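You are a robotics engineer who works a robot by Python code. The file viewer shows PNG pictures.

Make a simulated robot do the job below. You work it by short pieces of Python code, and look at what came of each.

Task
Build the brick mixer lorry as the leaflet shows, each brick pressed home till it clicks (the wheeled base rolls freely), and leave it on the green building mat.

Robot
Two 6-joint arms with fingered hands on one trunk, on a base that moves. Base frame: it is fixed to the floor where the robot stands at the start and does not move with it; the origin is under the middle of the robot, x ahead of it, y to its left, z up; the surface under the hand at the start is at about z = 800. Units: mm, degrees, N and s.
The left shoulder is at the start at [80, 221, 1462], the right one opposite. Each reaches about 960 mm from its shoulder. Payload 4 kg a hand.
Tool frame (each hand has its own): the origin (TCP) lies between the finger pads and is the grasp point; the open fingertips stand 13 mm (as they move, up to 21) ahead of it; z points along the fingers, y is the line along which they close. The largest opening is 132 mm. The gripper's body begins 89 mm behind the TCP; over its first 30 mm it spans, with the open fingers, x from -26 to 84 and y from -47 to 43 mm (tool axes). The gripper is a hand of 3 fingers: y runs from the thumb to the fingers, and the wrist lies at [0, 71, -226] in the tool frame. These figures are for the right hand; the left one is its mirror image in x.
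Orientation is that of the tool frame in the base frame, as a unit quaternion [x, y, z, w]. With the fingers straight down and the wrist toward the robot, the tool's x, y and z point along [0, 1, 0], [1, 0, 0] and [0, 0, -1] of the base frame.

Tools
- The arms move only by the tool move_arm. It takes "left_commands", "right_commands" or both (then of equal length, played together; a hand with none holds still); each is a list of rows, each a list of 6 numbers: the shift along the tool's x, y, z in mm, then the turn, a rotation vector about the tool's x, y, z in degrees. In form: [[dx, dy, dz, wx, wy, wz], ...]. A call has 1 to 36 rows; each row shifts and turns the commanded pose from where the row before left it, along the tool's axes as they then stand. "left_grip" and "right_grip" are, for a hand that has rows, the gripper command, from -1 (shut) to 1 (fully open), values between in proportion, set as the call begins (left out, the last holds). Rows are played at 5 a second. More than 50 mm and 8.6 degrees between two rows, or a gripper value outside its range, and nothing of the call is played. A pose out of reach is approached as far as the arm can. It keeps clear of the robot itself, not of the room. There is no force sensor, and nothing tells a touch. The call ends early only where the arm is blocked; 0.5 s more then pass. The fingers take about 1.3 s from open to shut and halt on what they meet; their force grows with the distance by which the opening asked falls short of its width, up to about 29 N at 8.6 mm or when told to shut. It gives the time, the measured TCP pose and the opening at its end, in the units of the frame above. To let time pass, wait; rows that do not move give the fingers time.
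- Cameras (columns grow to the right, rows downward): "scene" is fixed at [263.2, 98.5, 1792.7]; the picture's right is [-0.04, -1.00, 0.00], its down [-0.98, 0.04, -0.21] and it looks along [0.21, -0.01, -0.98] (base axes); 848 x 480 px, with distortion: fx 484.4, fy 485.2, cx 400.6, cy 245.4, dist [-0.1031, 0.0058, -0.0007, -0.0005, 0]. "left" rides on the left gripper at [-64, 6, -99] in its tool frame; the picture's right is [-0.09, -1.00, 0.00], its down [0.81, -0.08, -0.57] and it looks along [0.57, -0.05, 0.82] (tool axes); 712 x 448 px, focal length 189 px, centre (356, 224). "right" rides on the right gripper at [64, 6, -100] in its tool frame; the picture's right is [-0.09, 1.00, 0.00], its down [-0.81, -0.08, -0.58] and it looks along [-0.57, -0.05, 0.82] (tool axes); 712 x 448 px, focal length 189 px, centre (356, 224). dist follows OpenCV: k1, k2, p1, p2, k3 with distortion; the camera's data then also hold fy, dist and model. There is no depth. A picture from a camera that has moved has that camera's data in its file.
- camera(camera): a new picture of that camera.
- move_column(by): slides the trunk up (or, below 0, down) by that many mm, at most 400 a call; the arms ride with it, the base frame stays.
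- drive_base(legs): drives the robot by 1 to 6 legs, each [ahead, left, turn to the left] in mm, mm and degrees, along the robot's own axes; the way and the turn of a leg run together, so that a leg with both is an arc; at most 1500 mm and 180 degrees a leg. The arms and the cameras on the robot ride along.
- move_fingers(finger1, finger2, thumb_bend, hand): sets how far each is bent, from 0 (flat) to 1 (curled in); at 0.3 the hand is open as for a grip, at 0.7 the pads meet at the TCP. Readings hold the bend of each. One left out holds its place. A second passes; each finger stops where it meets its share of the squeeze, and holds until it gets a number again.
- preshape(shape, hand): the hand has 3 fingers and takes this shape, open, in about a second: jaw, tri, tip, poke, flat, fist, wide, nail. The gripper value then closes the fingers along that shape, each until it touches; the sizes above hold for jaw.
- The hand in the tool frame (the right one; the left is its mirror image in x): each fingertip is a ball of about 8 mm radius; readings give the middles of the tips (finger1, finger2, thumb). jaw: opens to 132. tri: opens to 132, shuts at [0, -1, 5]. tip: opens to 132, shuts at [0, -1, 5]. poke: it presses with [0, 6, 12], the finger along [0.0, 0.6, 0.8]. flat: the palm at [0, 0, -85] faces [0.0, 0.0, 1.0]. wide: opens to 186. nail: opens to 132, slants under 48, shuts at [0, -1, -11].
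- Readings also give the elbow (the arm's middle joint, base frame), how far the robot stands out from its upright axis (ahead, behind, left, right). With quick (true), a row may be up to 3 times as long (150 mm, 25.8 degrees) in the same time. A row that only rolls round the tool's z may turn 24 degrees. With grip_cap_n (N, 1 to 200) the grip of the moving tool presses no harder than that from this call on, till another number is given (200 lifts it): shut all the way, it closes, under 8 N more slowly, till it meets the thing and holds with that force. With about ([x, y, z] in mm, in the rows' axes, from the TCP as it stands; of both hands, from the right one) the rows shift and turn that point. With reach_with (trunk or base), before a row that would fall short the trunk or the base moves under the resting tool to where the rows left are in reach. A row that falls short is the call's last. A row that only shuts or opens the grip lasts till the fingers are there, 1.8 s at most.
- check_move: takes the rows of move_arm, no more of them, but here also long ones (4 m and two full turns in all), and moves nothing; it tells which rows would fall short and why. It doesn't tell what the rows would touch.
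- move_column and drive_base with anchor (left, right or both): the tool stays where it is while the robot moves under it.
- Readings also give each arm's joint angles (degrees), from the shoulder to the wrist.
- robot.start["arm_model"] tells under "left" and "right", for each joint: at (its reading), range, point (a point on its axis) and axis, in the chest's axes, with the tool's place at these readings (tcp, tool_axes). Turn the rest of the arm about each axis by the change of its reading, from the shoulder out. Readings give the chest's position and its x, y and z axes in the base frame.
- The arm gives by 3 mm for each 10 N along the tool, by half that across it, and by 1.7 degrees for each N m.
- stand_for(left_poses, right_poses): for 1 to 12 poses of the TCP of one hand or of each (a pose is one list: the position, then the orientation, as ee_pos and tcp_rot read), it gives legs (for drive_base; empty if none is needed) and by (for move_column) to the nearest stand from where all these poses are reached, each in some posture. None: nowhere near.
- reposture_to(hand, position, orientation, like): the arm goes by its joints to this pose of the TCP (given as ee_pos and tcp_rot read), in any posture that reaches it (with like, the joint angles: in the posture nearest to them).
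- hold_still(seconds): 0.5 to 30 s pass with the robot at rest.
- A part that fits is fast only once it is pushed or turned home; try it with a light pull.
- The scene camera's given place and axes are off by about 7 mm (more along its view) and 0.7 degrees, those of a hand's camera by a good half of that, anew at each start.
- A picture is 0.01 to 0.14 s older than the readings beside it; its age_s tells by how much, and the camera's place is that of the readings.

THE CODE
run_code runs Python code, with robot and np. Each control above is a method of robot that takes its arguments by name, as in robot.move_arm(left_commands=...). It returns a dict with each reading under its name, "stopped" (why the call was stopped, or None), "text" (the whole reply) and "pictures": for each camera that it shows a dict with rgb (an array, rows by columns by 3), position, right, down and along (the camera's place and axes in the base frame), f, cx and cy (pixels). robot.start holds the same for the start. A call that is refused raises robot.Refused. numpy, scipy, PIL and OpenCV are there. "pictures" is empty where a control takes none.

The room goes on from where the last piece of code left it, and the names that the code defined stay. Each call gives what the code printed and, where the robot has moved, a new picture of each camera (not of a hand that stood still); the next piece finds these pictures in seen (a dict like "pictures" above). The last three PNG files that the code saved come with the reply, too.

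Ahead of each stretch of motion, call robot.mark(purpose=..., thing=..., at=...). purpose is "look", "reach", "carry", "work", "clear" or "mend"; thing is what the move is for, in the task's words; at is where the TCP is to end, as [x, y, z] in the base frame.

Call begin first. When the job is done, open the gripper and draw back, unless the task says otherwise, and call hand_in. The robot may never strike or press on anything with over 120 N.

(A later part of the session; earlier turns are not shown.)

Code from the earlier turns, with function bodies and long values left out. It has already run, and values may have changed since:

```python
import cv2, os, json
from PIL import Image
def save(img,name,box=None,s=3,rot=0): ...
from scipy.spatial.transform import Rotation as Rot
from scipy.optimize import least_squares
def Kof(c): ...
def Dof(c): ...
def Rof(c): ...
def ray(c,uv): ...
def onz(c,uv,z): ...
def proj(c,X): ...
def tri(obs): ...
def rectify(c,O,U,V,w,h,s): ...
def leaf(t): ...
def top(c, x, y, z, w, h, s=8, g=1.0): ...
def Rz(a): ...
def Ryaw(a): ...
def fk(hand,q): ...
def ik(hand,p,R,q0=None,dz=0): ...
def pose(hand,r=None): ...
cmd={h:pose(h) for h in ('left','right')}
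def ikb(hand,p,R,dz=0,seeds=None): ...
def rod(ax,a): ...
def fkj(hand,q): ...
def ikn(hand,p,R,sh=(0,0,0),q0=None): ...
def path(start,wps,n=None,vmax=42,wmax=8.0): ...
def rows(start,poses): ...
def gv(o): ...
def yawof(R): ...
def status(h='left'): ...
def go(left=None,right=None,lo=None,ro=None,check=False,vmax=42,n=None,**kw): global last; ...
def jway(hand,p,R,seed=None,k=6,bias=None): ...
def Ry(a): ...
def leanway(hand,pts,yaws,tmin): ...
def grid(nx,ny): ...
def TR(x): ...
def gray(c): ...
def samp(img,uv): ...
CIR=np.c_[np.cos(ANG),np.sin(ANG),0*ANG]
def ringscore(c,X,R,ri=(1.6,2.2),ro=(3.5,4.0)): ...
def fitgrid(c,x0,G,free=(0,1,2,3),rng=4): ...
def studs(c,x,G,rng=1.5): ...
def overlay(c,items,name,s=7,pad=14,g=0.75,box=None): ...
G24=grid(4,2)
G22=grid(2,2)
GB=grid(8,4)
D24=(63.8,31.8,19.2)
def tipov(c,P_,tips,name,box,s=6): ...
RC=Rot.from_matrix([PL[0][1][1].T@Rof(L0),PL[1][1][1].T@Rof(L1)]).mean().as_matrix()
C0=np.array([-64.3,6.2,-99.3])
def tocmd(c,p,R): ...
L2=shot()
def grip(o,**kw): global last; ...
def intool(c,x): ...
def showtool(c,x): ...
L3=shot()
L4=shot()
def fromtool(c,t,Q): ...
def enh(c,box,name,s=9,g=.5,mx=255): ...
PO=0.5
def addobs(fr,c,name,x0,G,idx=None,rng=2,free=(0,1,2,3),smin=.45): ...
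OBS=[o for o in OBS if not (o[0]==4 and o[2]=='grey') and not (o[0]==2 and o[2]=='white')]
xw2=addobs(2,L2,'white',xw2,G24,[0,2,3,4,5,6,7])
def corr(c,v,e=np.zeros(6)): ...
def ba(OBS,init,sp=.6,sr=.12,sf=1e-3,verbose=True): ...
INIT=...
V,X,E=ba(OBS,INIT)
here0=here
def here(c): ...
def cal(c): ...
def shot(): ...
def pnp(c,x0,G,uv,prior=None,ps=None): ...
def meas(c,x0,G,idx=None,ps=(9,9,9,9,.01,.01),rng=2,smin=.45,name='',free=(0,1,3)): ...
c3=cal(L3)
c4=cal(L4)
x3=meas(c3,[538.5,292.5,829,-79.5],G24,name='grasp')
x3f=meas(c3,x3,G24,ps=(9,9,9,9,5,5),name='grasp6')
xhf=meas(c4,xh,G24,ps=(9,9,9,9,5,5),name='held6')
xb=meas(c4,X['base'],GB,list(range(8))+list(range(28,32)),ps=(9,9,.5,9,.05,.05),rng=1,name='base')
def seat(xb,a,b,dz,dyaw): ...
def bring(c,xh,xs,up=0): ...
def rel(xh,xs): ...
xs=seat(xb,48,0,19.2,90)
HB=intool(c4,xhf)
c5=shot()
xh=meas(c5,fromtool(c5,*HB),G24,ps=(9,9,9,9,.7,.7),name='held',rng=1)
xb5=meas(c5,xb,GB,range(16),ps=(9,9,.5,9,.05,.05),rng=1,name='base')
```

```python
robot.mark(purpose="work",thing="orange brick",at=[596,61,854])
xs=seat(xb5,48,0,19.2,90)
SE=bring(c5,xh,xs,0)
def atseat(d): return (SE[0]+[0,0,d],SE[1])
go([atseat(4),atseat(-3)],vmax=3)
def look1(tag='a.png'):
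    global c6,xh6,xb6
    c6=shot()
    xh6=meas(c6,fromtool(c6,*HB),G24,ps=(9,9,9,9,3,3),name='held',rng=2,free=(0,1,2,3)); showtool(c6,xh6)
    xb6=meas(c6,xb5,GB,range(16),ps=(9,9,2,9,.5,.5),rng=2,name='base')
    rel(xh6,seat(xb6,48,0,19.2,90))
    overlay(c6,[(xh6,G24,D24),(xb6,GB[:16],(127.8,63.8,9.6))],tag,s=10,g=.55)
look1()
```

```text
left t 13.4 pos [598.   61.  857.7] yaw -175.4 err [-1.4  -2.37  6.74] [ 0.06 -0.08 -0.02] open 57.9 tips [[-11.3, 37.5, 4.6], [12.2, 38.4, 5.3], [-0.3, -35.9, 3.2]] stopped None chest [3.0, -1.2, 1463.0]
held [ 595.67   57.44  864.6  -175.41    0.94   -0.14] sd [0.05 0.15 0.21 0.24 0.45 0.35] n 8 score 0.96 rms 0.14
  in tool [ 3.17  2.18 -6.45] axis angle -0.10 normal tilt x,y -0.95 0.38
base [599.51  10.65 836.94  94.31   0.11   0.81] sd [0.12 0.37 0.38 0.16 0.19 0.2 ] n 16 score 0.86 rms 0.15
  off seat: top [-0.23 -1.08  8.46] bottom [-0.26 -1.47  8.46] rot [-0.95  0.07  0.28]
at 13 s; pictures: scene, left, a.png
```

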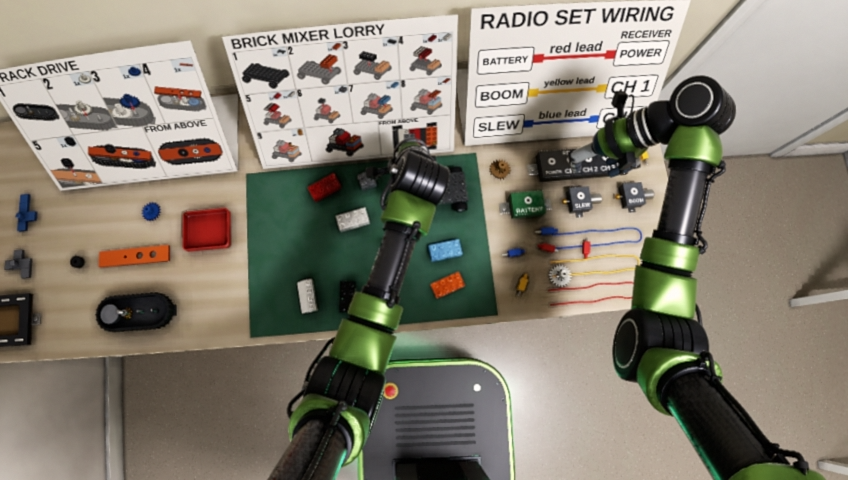

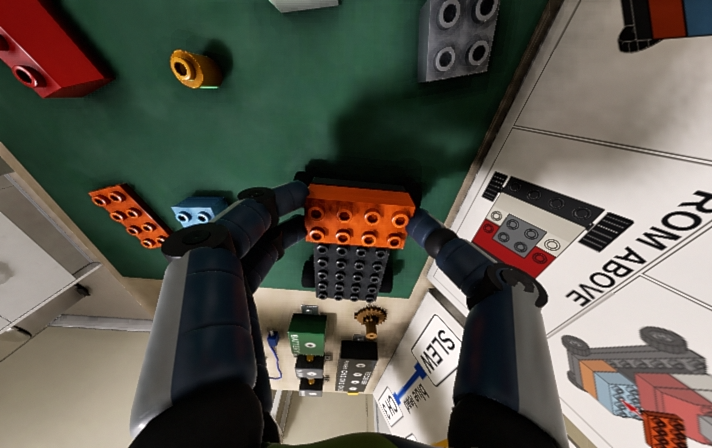

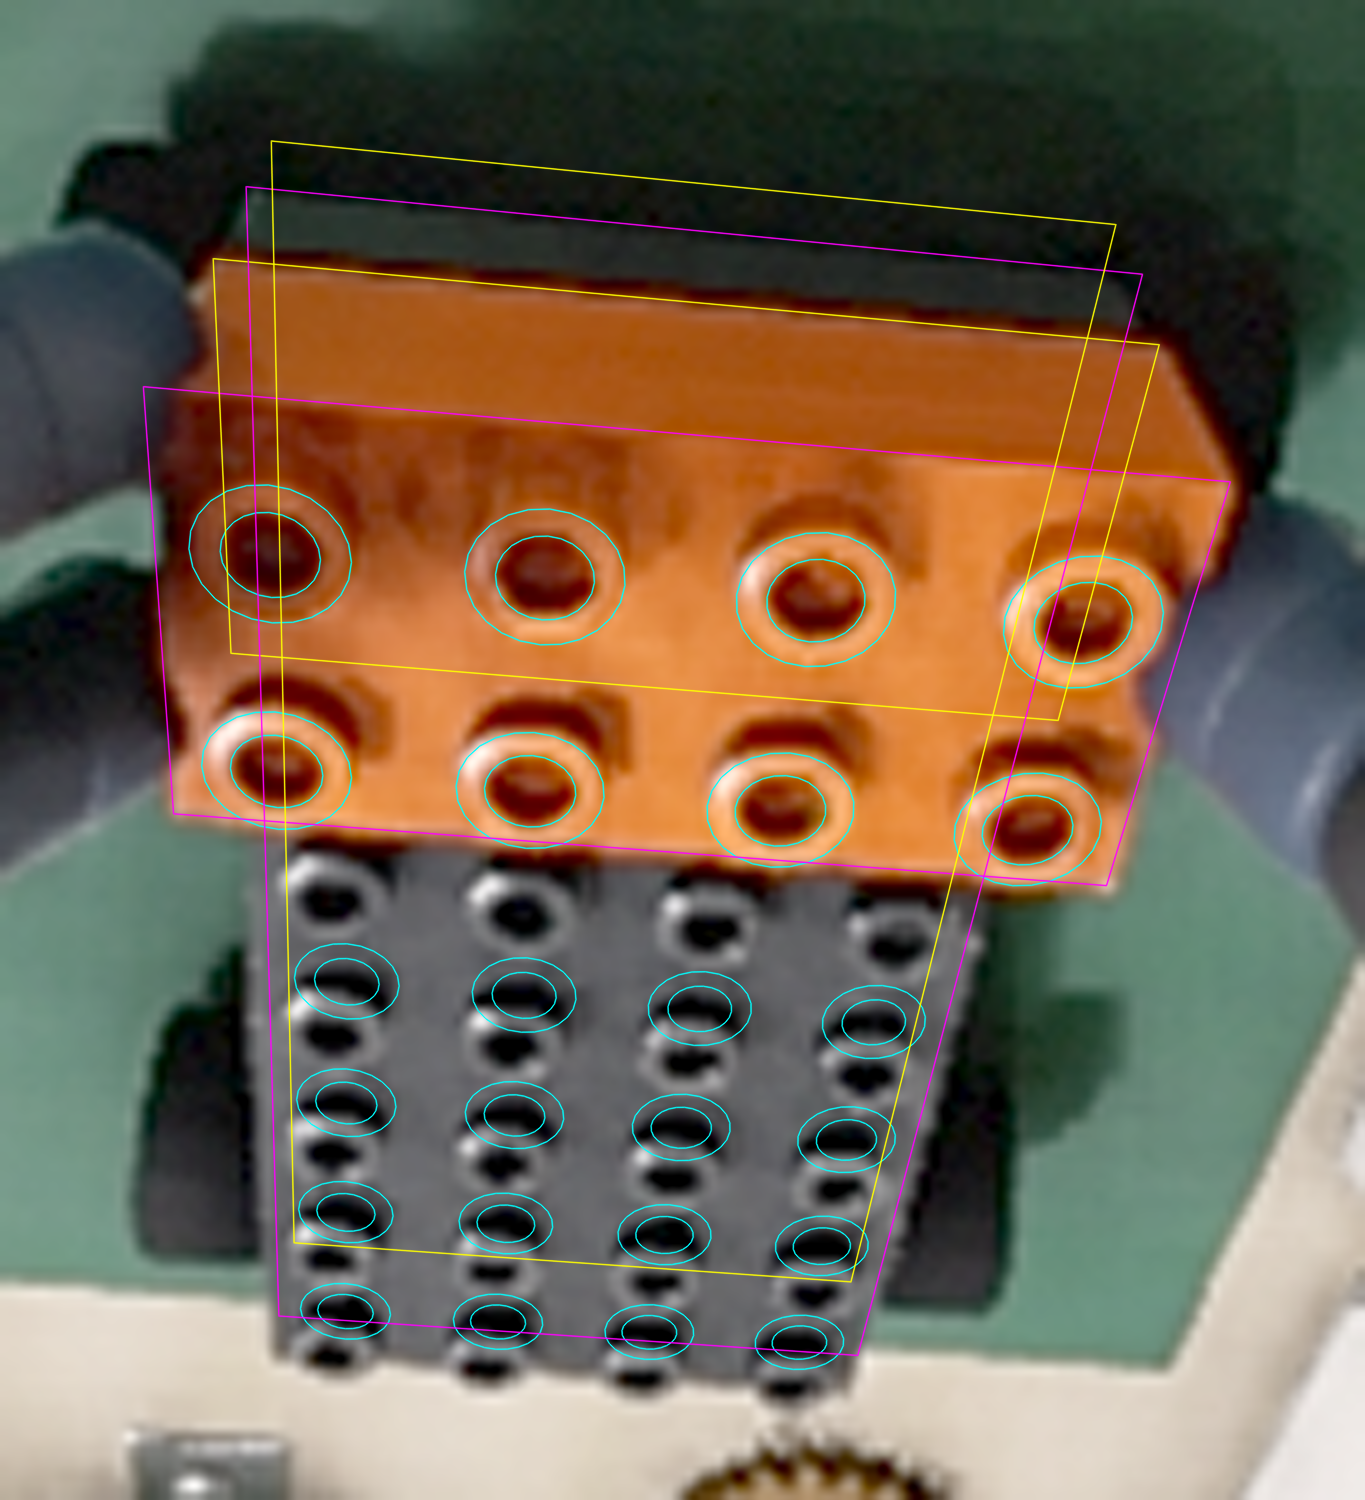

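```python
def ringscore(c,X,R,ri=(1.6,2.2),ro=(3.5,4.0)):
    g=gray(c); C=CIR@R.T
    def m(rs): return np.mean([samp(g,proj(c,(X[:,None,:]+r*C[None]).reshape(-1,3))).reshape(len(X),-1) for r in rs],0)
    d=m(ro)-m(ri)
    return np.tanh(d/0.5).mean(1)
xb6=meas(c6,xb5[:4]+[0,-3,1,0],GB,range(20),ps=(9,9,5,9,.5,.5),rng=4,name='base')
rel(xh6,seat(xb6,48,0,19.2,90))
overlay(c6,[(xh6,G24,D24),(xb6,GB[:20],(127.8,63.8,9.6))],'a.png',s=10,g=.55)
print(here(c6)[0],here(c5)[0],cmd['left'][0])
c6b=cal(seen['left']); print(here(c6b)[0])
```

```text
base [598.85   8.6  841.72  94.33  -0.01   0.38] sd [0.05 0.24 0.23 0.09 0.16 0.14] n 20 score 0.96 rms 0.12
  off seat: top [0.44 0.97 3.68] bottom [0.42 0.58 3.68] rot [-0.95  0.07  0.26]
[597.52  60.77 858.13] [596.59  62.33 861.63] [599.4   63.37 850.96]
[597.52  60.77 858.13]
at 13 s; pictures: a.png
```

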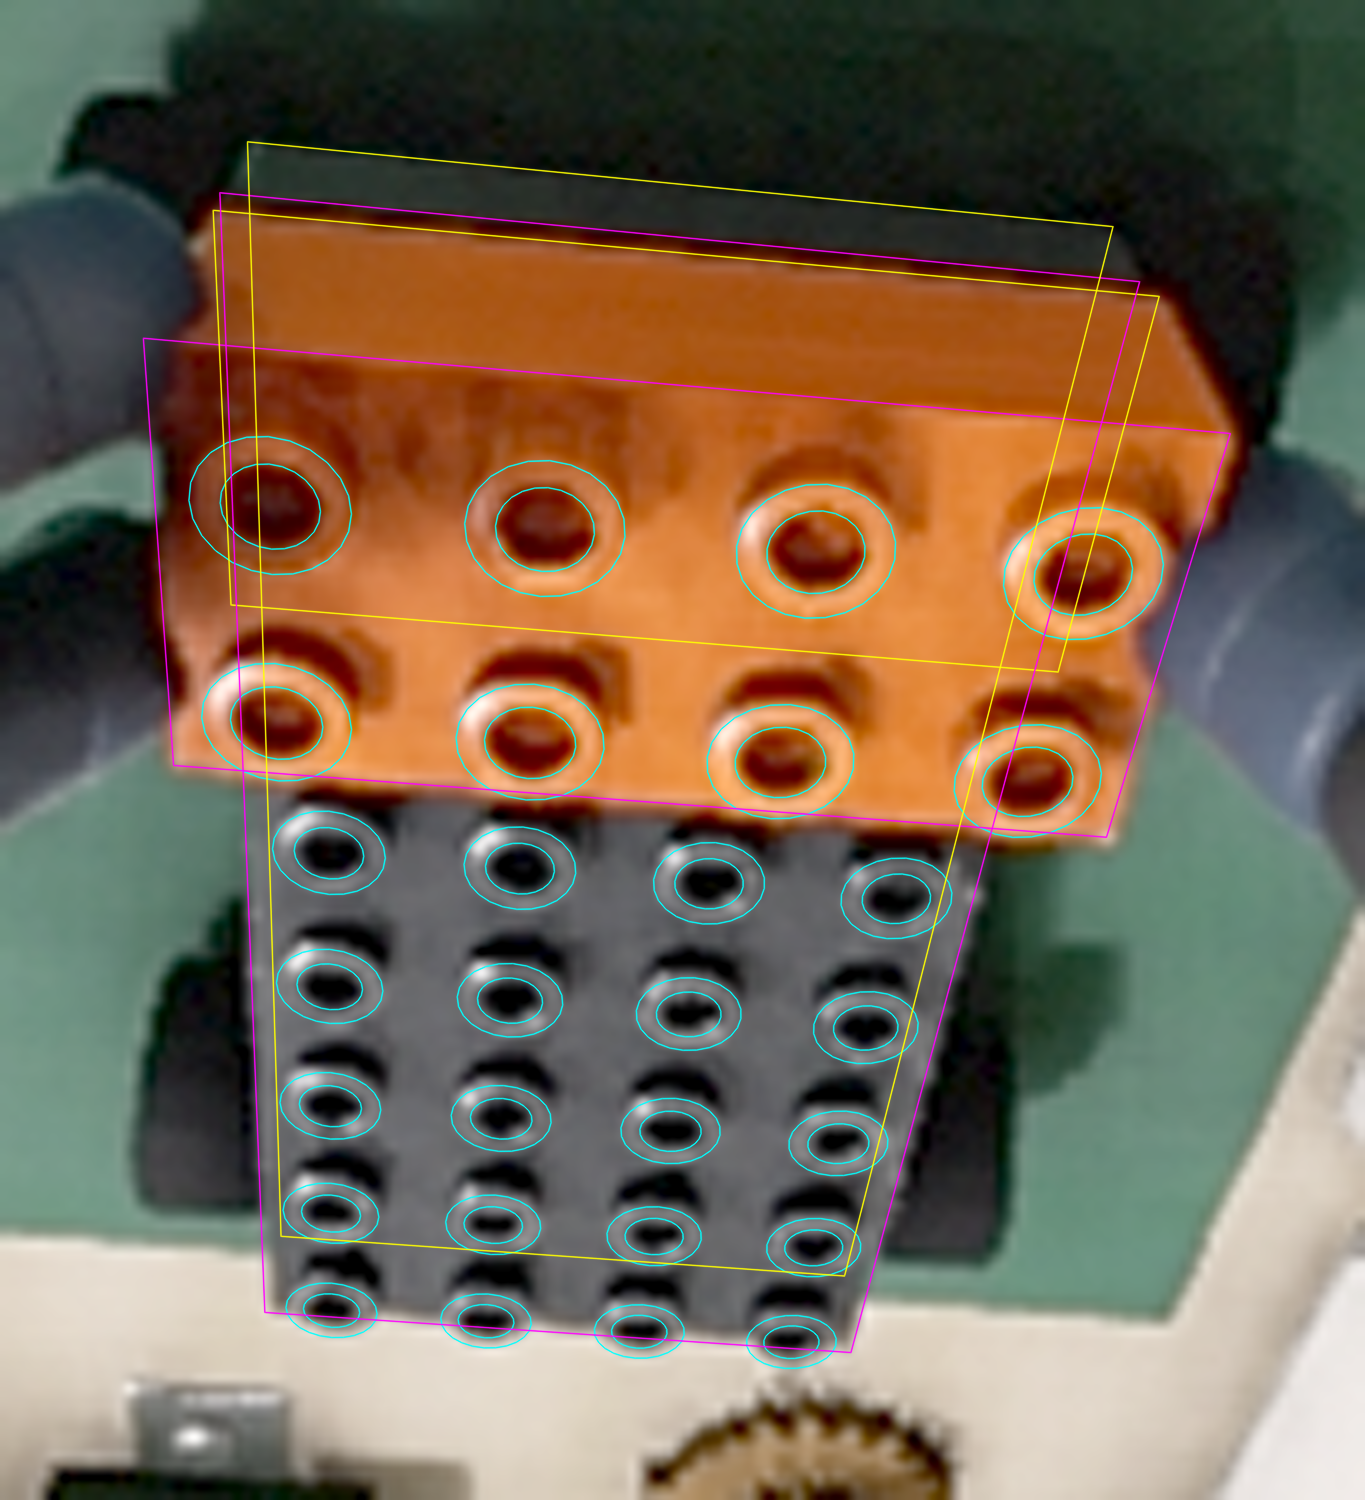

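```python
def look1(tag='a.png'):
    global c6,xh6,xb6
    c6=shot()
    xh6=meas(c6,fromtool(c6,*HB),G24,ps=(9,9,9,9,3,3),name='held',rng=2,free=(0,1,2,3)); showtool(c6,xh6)
    xb6=meas(c6,xb6[:4],GB,range(20),ps=(9,9,5,9,.5,.5),rng=6,name='base')
    rel(xh6,seat(xb6,48,0,19.2,90))
    overlay(c6,[(xh6,G24,D24),(xb6,GB[:20],(127.8,63.8,9.6))],tag,s=10,g=.55)
go([atseat(-7)],vmax=2)
look1()
```

```text
left t 14.0 pos [598.   60.8 857.4] yaw -175.2 err [-1.4  -2.57 10.44] [0.14 0.   0.14] open 57.9 tips [[-11.3, 37.5, 4.6], [12.2, 38.4, 5.3], [-0.3, -35.9, 3.2]] stopped None chest [1.2, -1.3, 1461.5]
held [ 596.13   58.53  863.12 -175.4     1.3     0.  ] sd [0.05 0.15 0.21 0.24 0.47 0.35] n 8 score 0.95 rms 0.13
  in tool [ 3.3   2.19 -6.57] axis angle -0.06 normal tilt x,y -1.32 0.35
base [599.34   9.84 840.4   94.28   0.03   0.36] sd [0.05 0.23 0.23 0.08 0.16 0.14] n 20 score 0.96 rms 0.11
  off seat: top [0.36 0.83 3.52] bottom [0.41 0.3  3.53] rot [-1.29 -0.1   0.32]
at 14 s; pictures: scene, a.png
```

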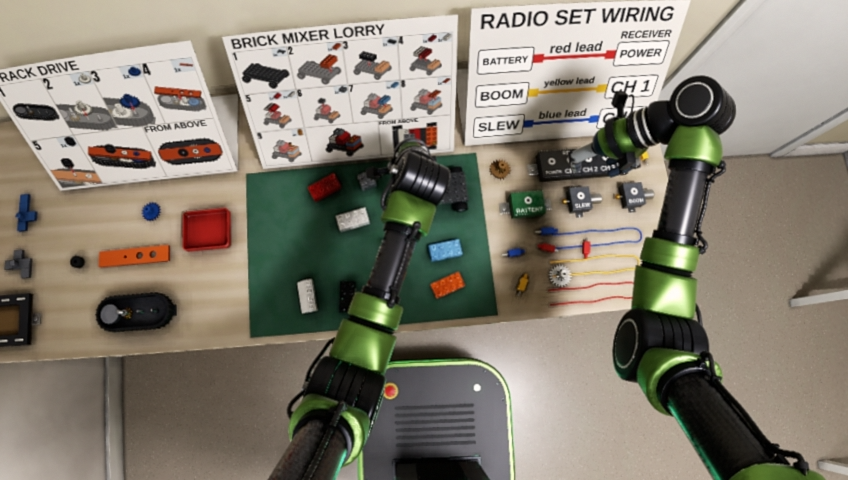

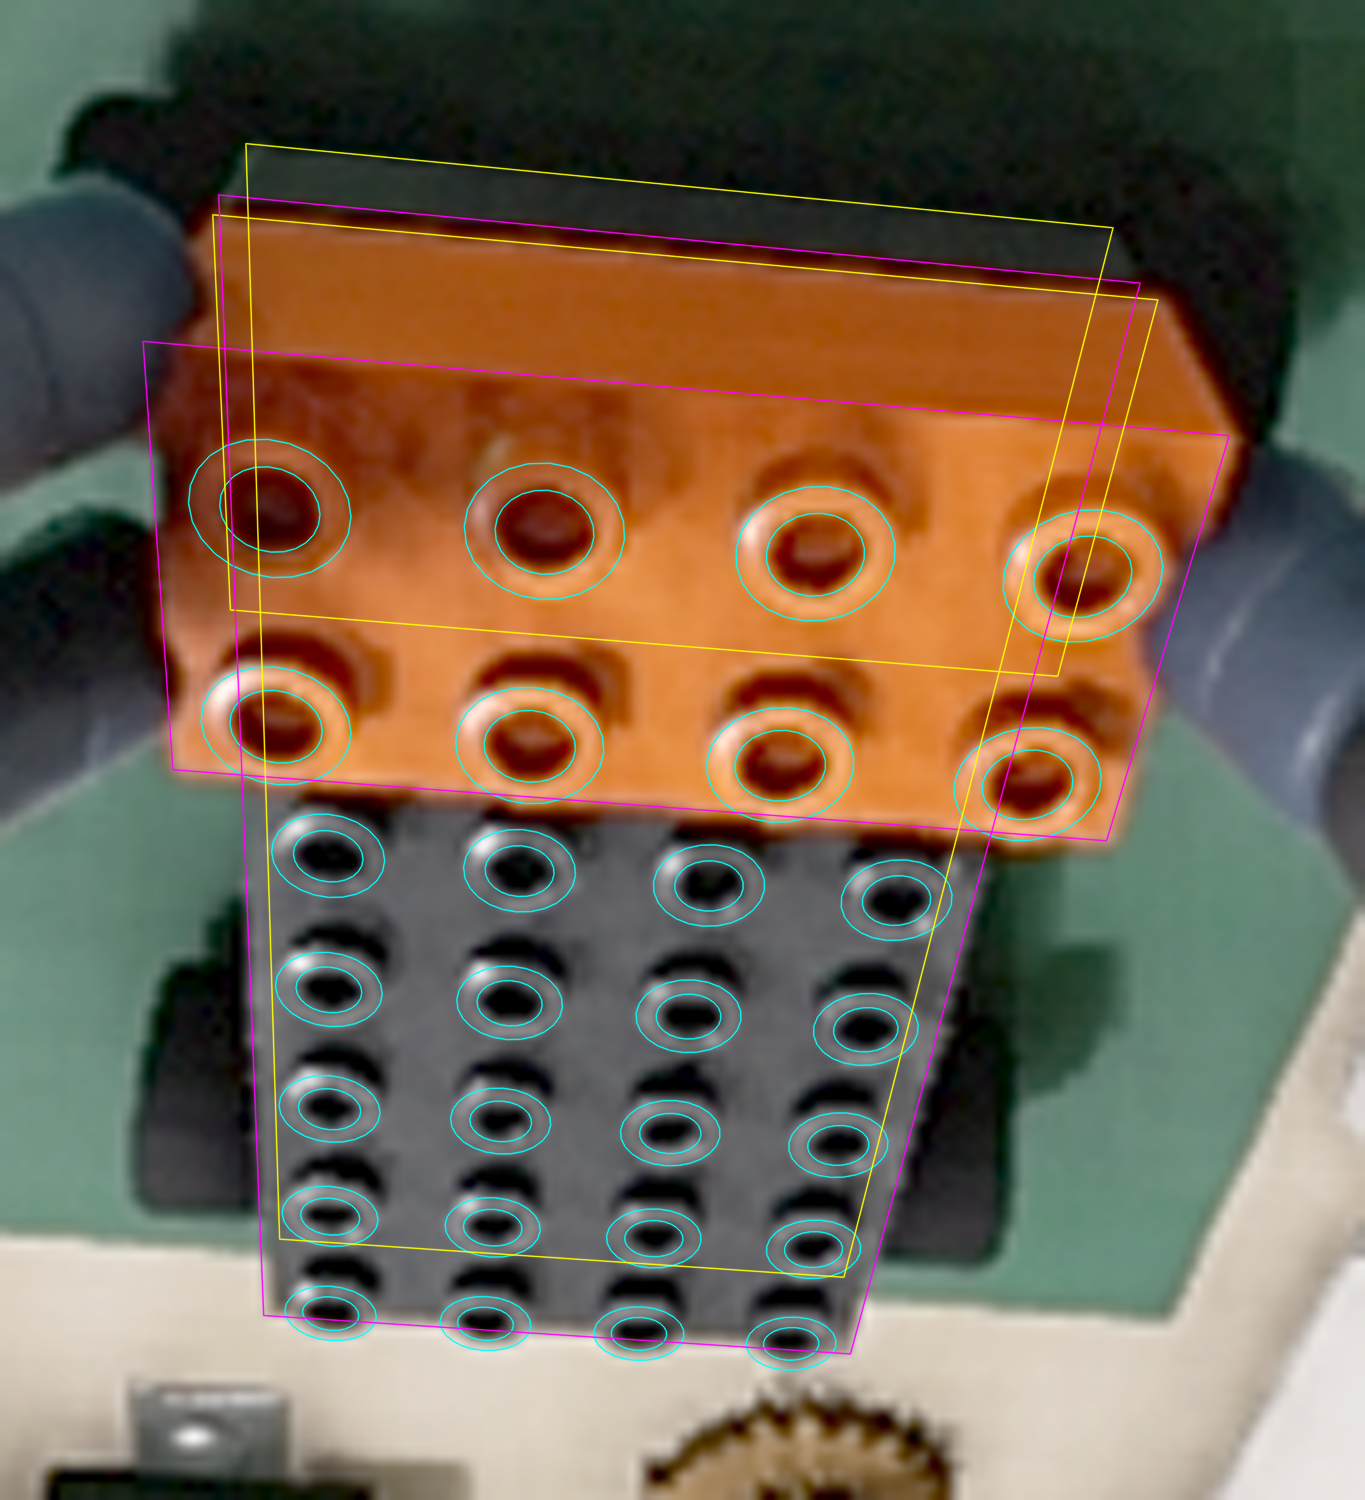

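```python
c2=cal(L2)
xw=meas(c2,X['white'],G24,[0,2,3,4,5,6,7],name='white')
overlay(c2,[(xw,G24,D24)],'a.png',s=9,g=1)
# rectify onto the near long face of the white brick and of the held brick
def facev(c,x,name,side=-1,W=31.8,L=80,H=40,s=18,g=.7):
    p,R=TR(x); O_=p+R@np.array([-L/2,side*W/2,4]); im=rectify2(c,O_,R[:,0],-R[:,2],L,H,s); im=(255*(im/255.)**g).astype(np.uint8)
    for k in range(0,H-4,2):
        y=int((4+k)*s); cv2.line(im,(0,y),(30,y),(255,255,0),1); cv2.putText(im,str(k),(32,y+5),0,.5,(255,255,0),1)
    Image.fromarray(im).save(name)
def rectify2(c,O,U,V,w,h,s):
    a,b=np.meshgrid((np.arange(int(w*s))+.5)/s,(np.arange(int(h*s))+.5)/s)
    X=np.array(O,float)+a.reshape(-1,1)*np.array(U,float)+b.reshape(-1,1)*np.array(V,float)
    uv=(proj(c,X)-PO).reshape(a.shape+(2,)).astype(np.float32)
    return cv2.remap(c['rgb'],uv[...,0],uv[...,1],cv2.INTER_CUBIC)
# end face of the white brick (seen most squarely)
facev(c2,xw+np.array([0,0,0,90,0,0]),'b.png',side=1,W=63.8,L=50)
facev(c6,xh6,'c.png',side=-1,H=50,g=.5)
```

```text
white [545.27 184.96 827.18 -75.16   0.     0.  ] sd [0.13 0.17 0.17 0.09 0.01 0.01] n 7 score 0.99 rms 0.09
at 14 s; pictures: a.png, b.png, c.png
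```

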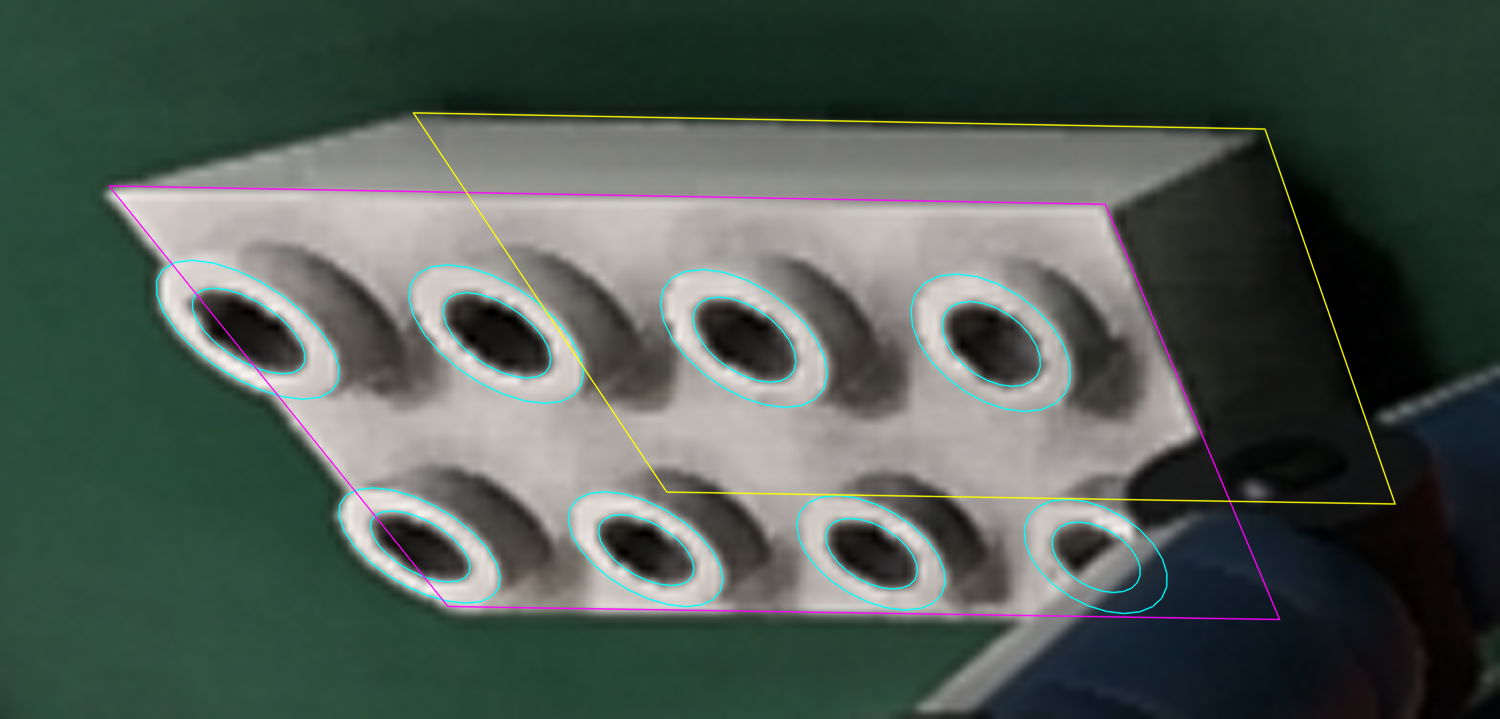

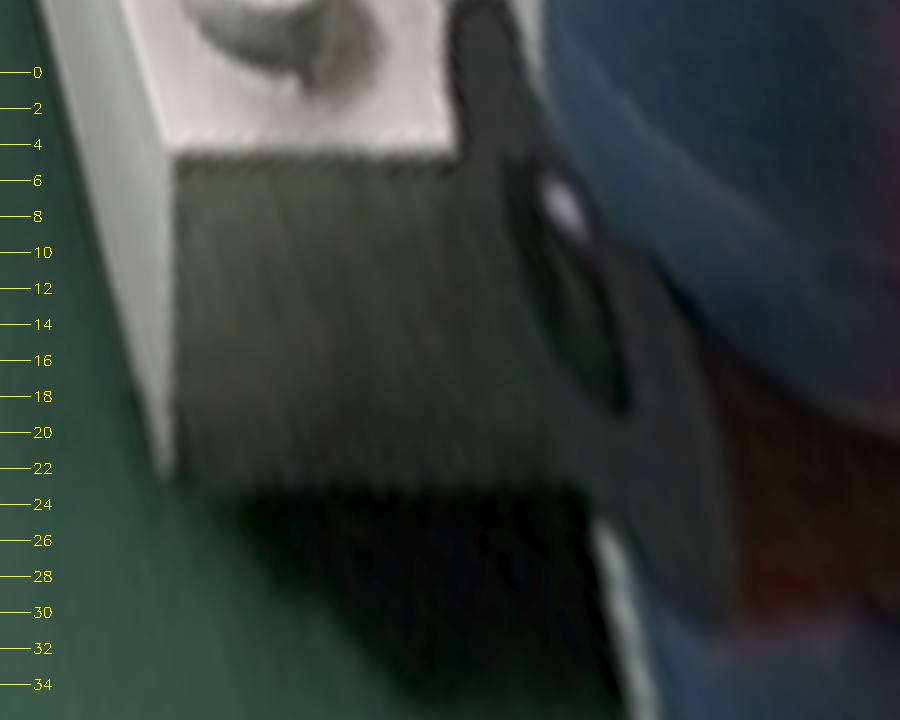

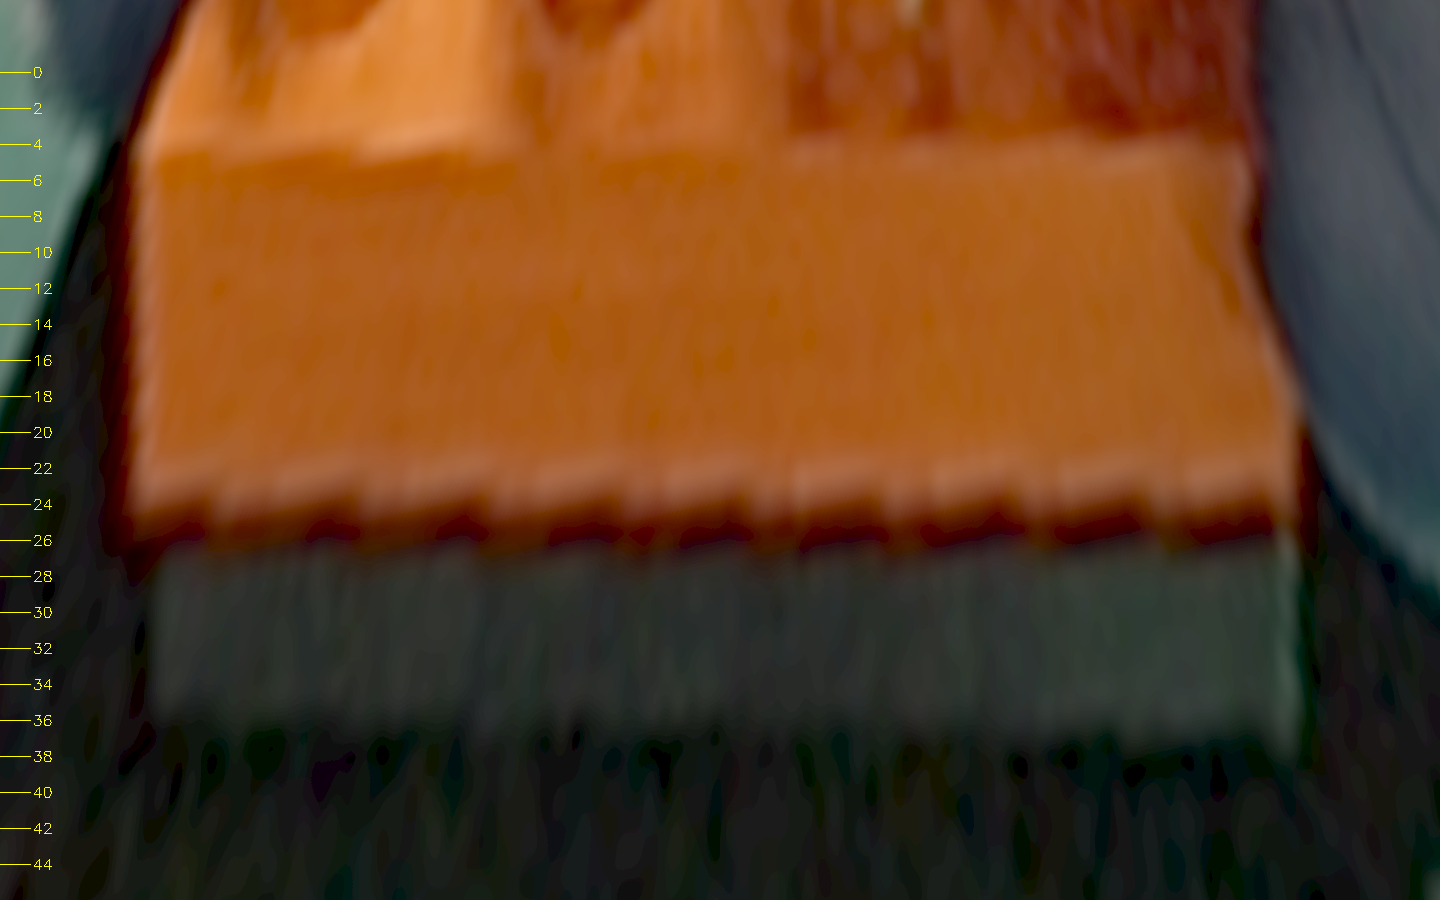

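```python
go([atseat(-11)],vmax=2)
look1(); facev(c6,xh6,'c.png',side=-1,H=50,g=.5)
```

```text
left t 14.7 pos [599.3  60.1 856. ] yaw -175.2 err [-0.1  -3.27 13.04] [-0.02 -0.    0.14] open 58.1 tips [[-11.8, 39.0, 5.3], [12.7, 39.6, 2.9], [0.4, -34.5, 2.6]] stopped None chest [-0.1, -1.8, 1463.0]
held [ 596.58   56.86  863.6  -175.34    2.81    0.32] sd [0.05 0.14 0.19 0.23 0.46 0.34] n 8 score 0.95 rms 0.11
  in tool [ 2.9   3.41 -7.72] axis angle -0.04 normal tilt x,y -2.65 0.65
base [599.54  10.39 838.03  94.03  -0.1    1.91] sd [0.09 0.36 0.37 0.11 0.17 0.19] n 20 score 0.74 rms 0.24
  off seat: top [ 0.42 -1.41  6.36] bottom [ 0.64 -2.56  6.39] rot [-2.78 -0.53  0.63]
at 15 s; pictures: scene, a.png, c.png
```

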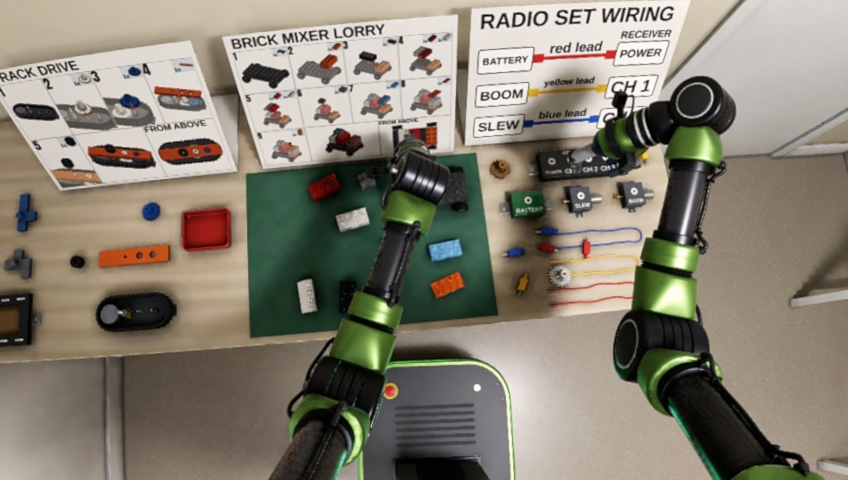

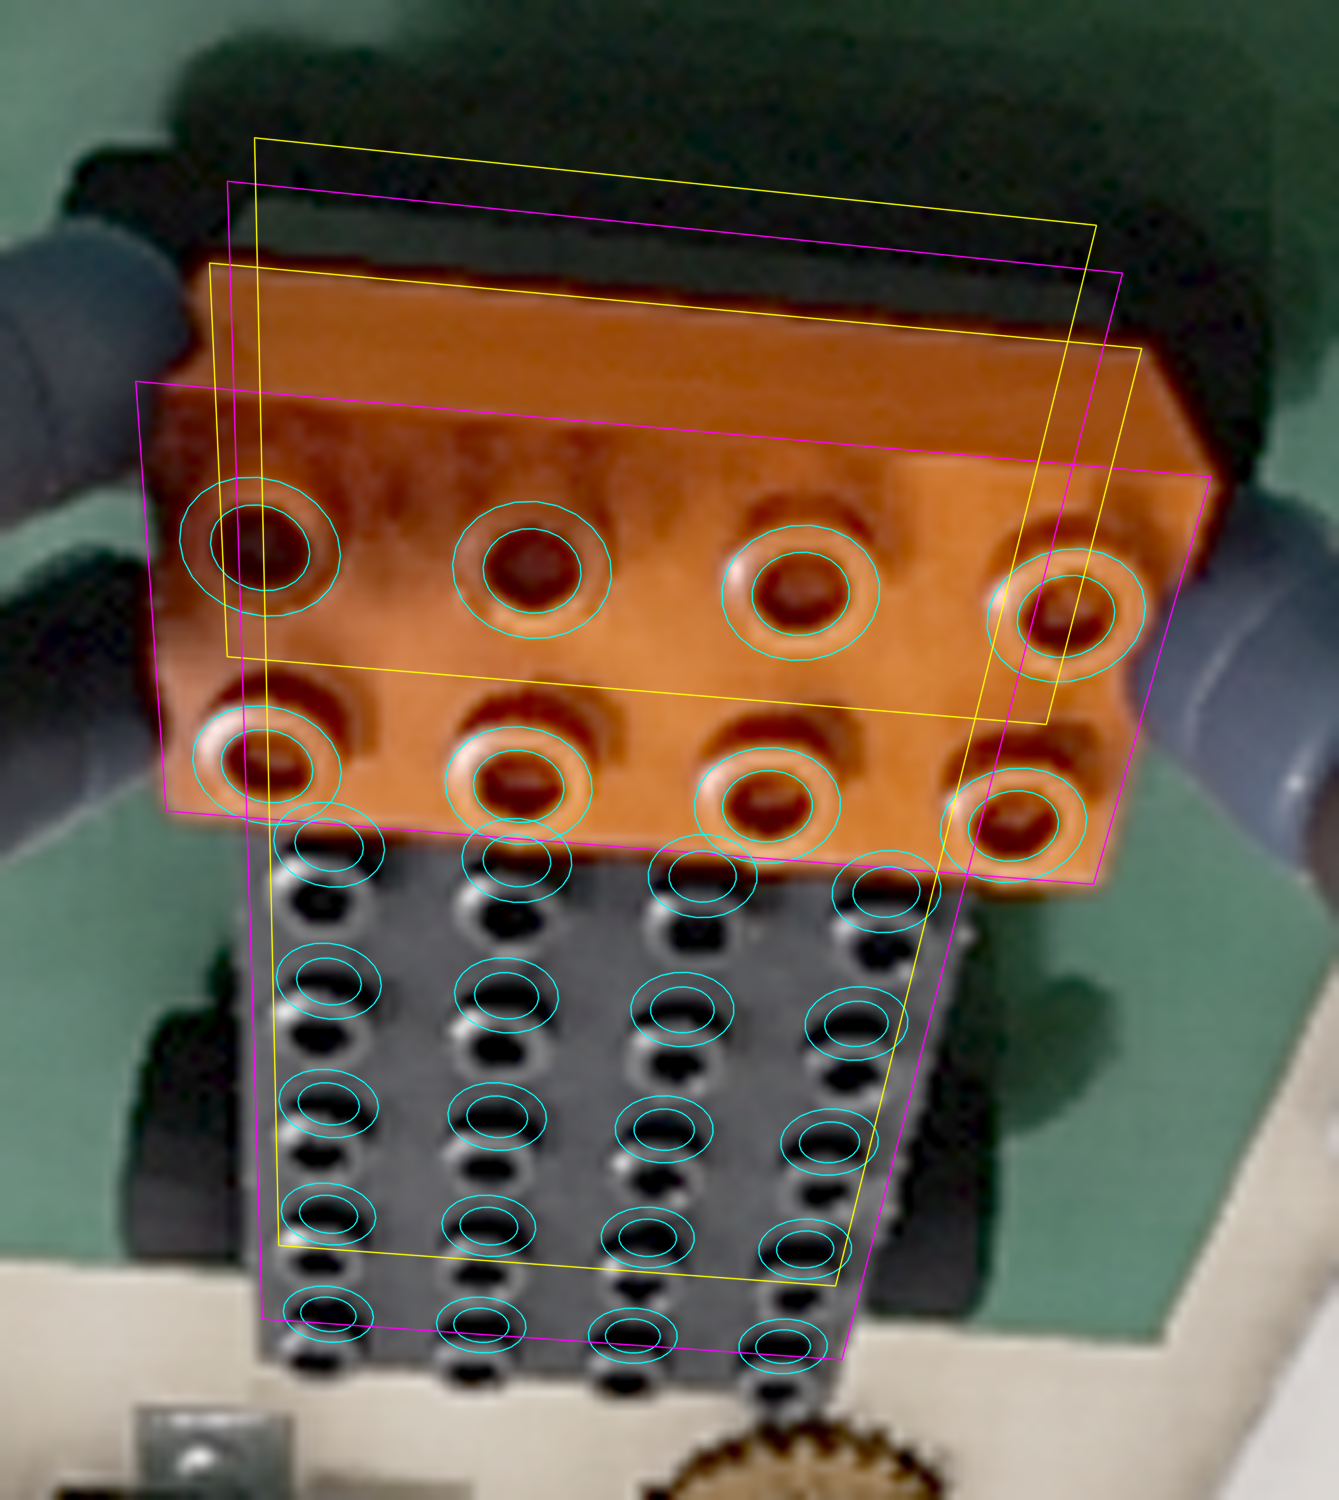

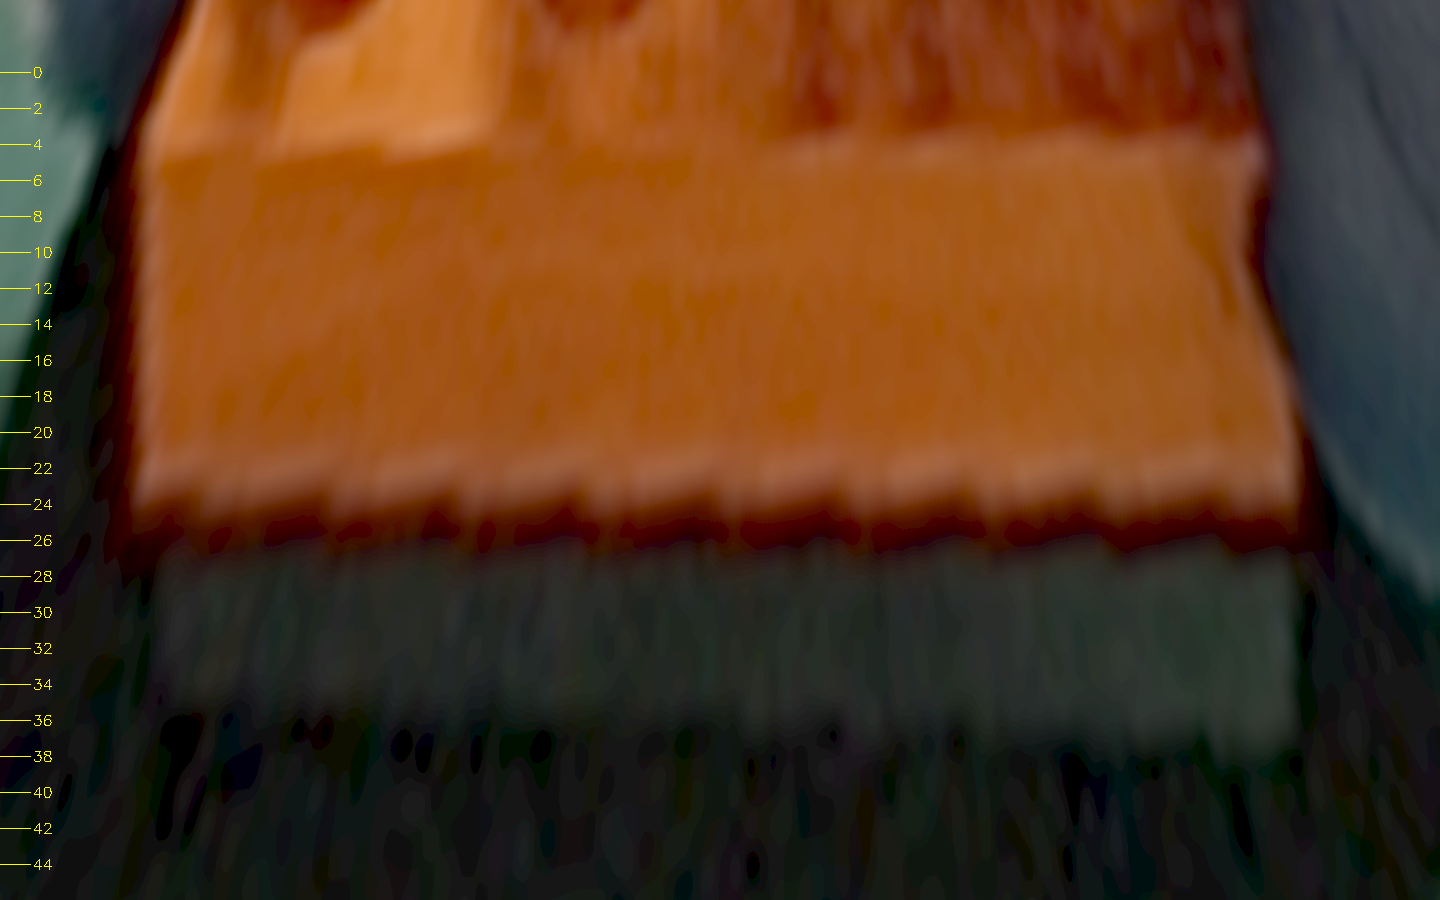

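```python
def measb(c,x0,idx,G=None,name='base',tilts=(0,),rng=6,ps=(9,9,5,9,2,2)):
    G=GB if G is None else G
    best=None
    for t in tilts:
        for dz in (-2,0,2):
            x=np.r_[x0[:4],0,t]; x[2]+=dz
            x,s=fitgrid(c,x,G[list(idx)],free=(0,1,2,3),rng=rng)
            if best is None or s>best[1]: best=(x,s)
    return meas(c,best[0],G,idx,ps=ps,rng=0,name=name)
xb6=measb(c6,xb5,range(20),tilts=(0,2))
rel(xh6,seat(xb6,48,0,19.2,90))
overlay(c6,[(xh6,G24,D24),(xb6,GB[:20],(127.8,63.8,9.6))],'a.png',s=10,g=.55)
r=robot.camera(camera='right'); Rr=r['pictures']['right']
enh(Rr,(50,90,240,220),'b.png',8,.6,200)
```

```text
base [599.51   7.32 841.87  93.66   0.22   1.79] sd [0.05 0.23 0.22 0.08 0.16 0.15] n 20 score 0.97 rms 0.11
  off seat: top [0.13 1.64 2.53] bottom [0.36 0.49 2.55] rot [-2.78 -0.52  1.  ]
at 15 s; pictures: a.png, b.png
```

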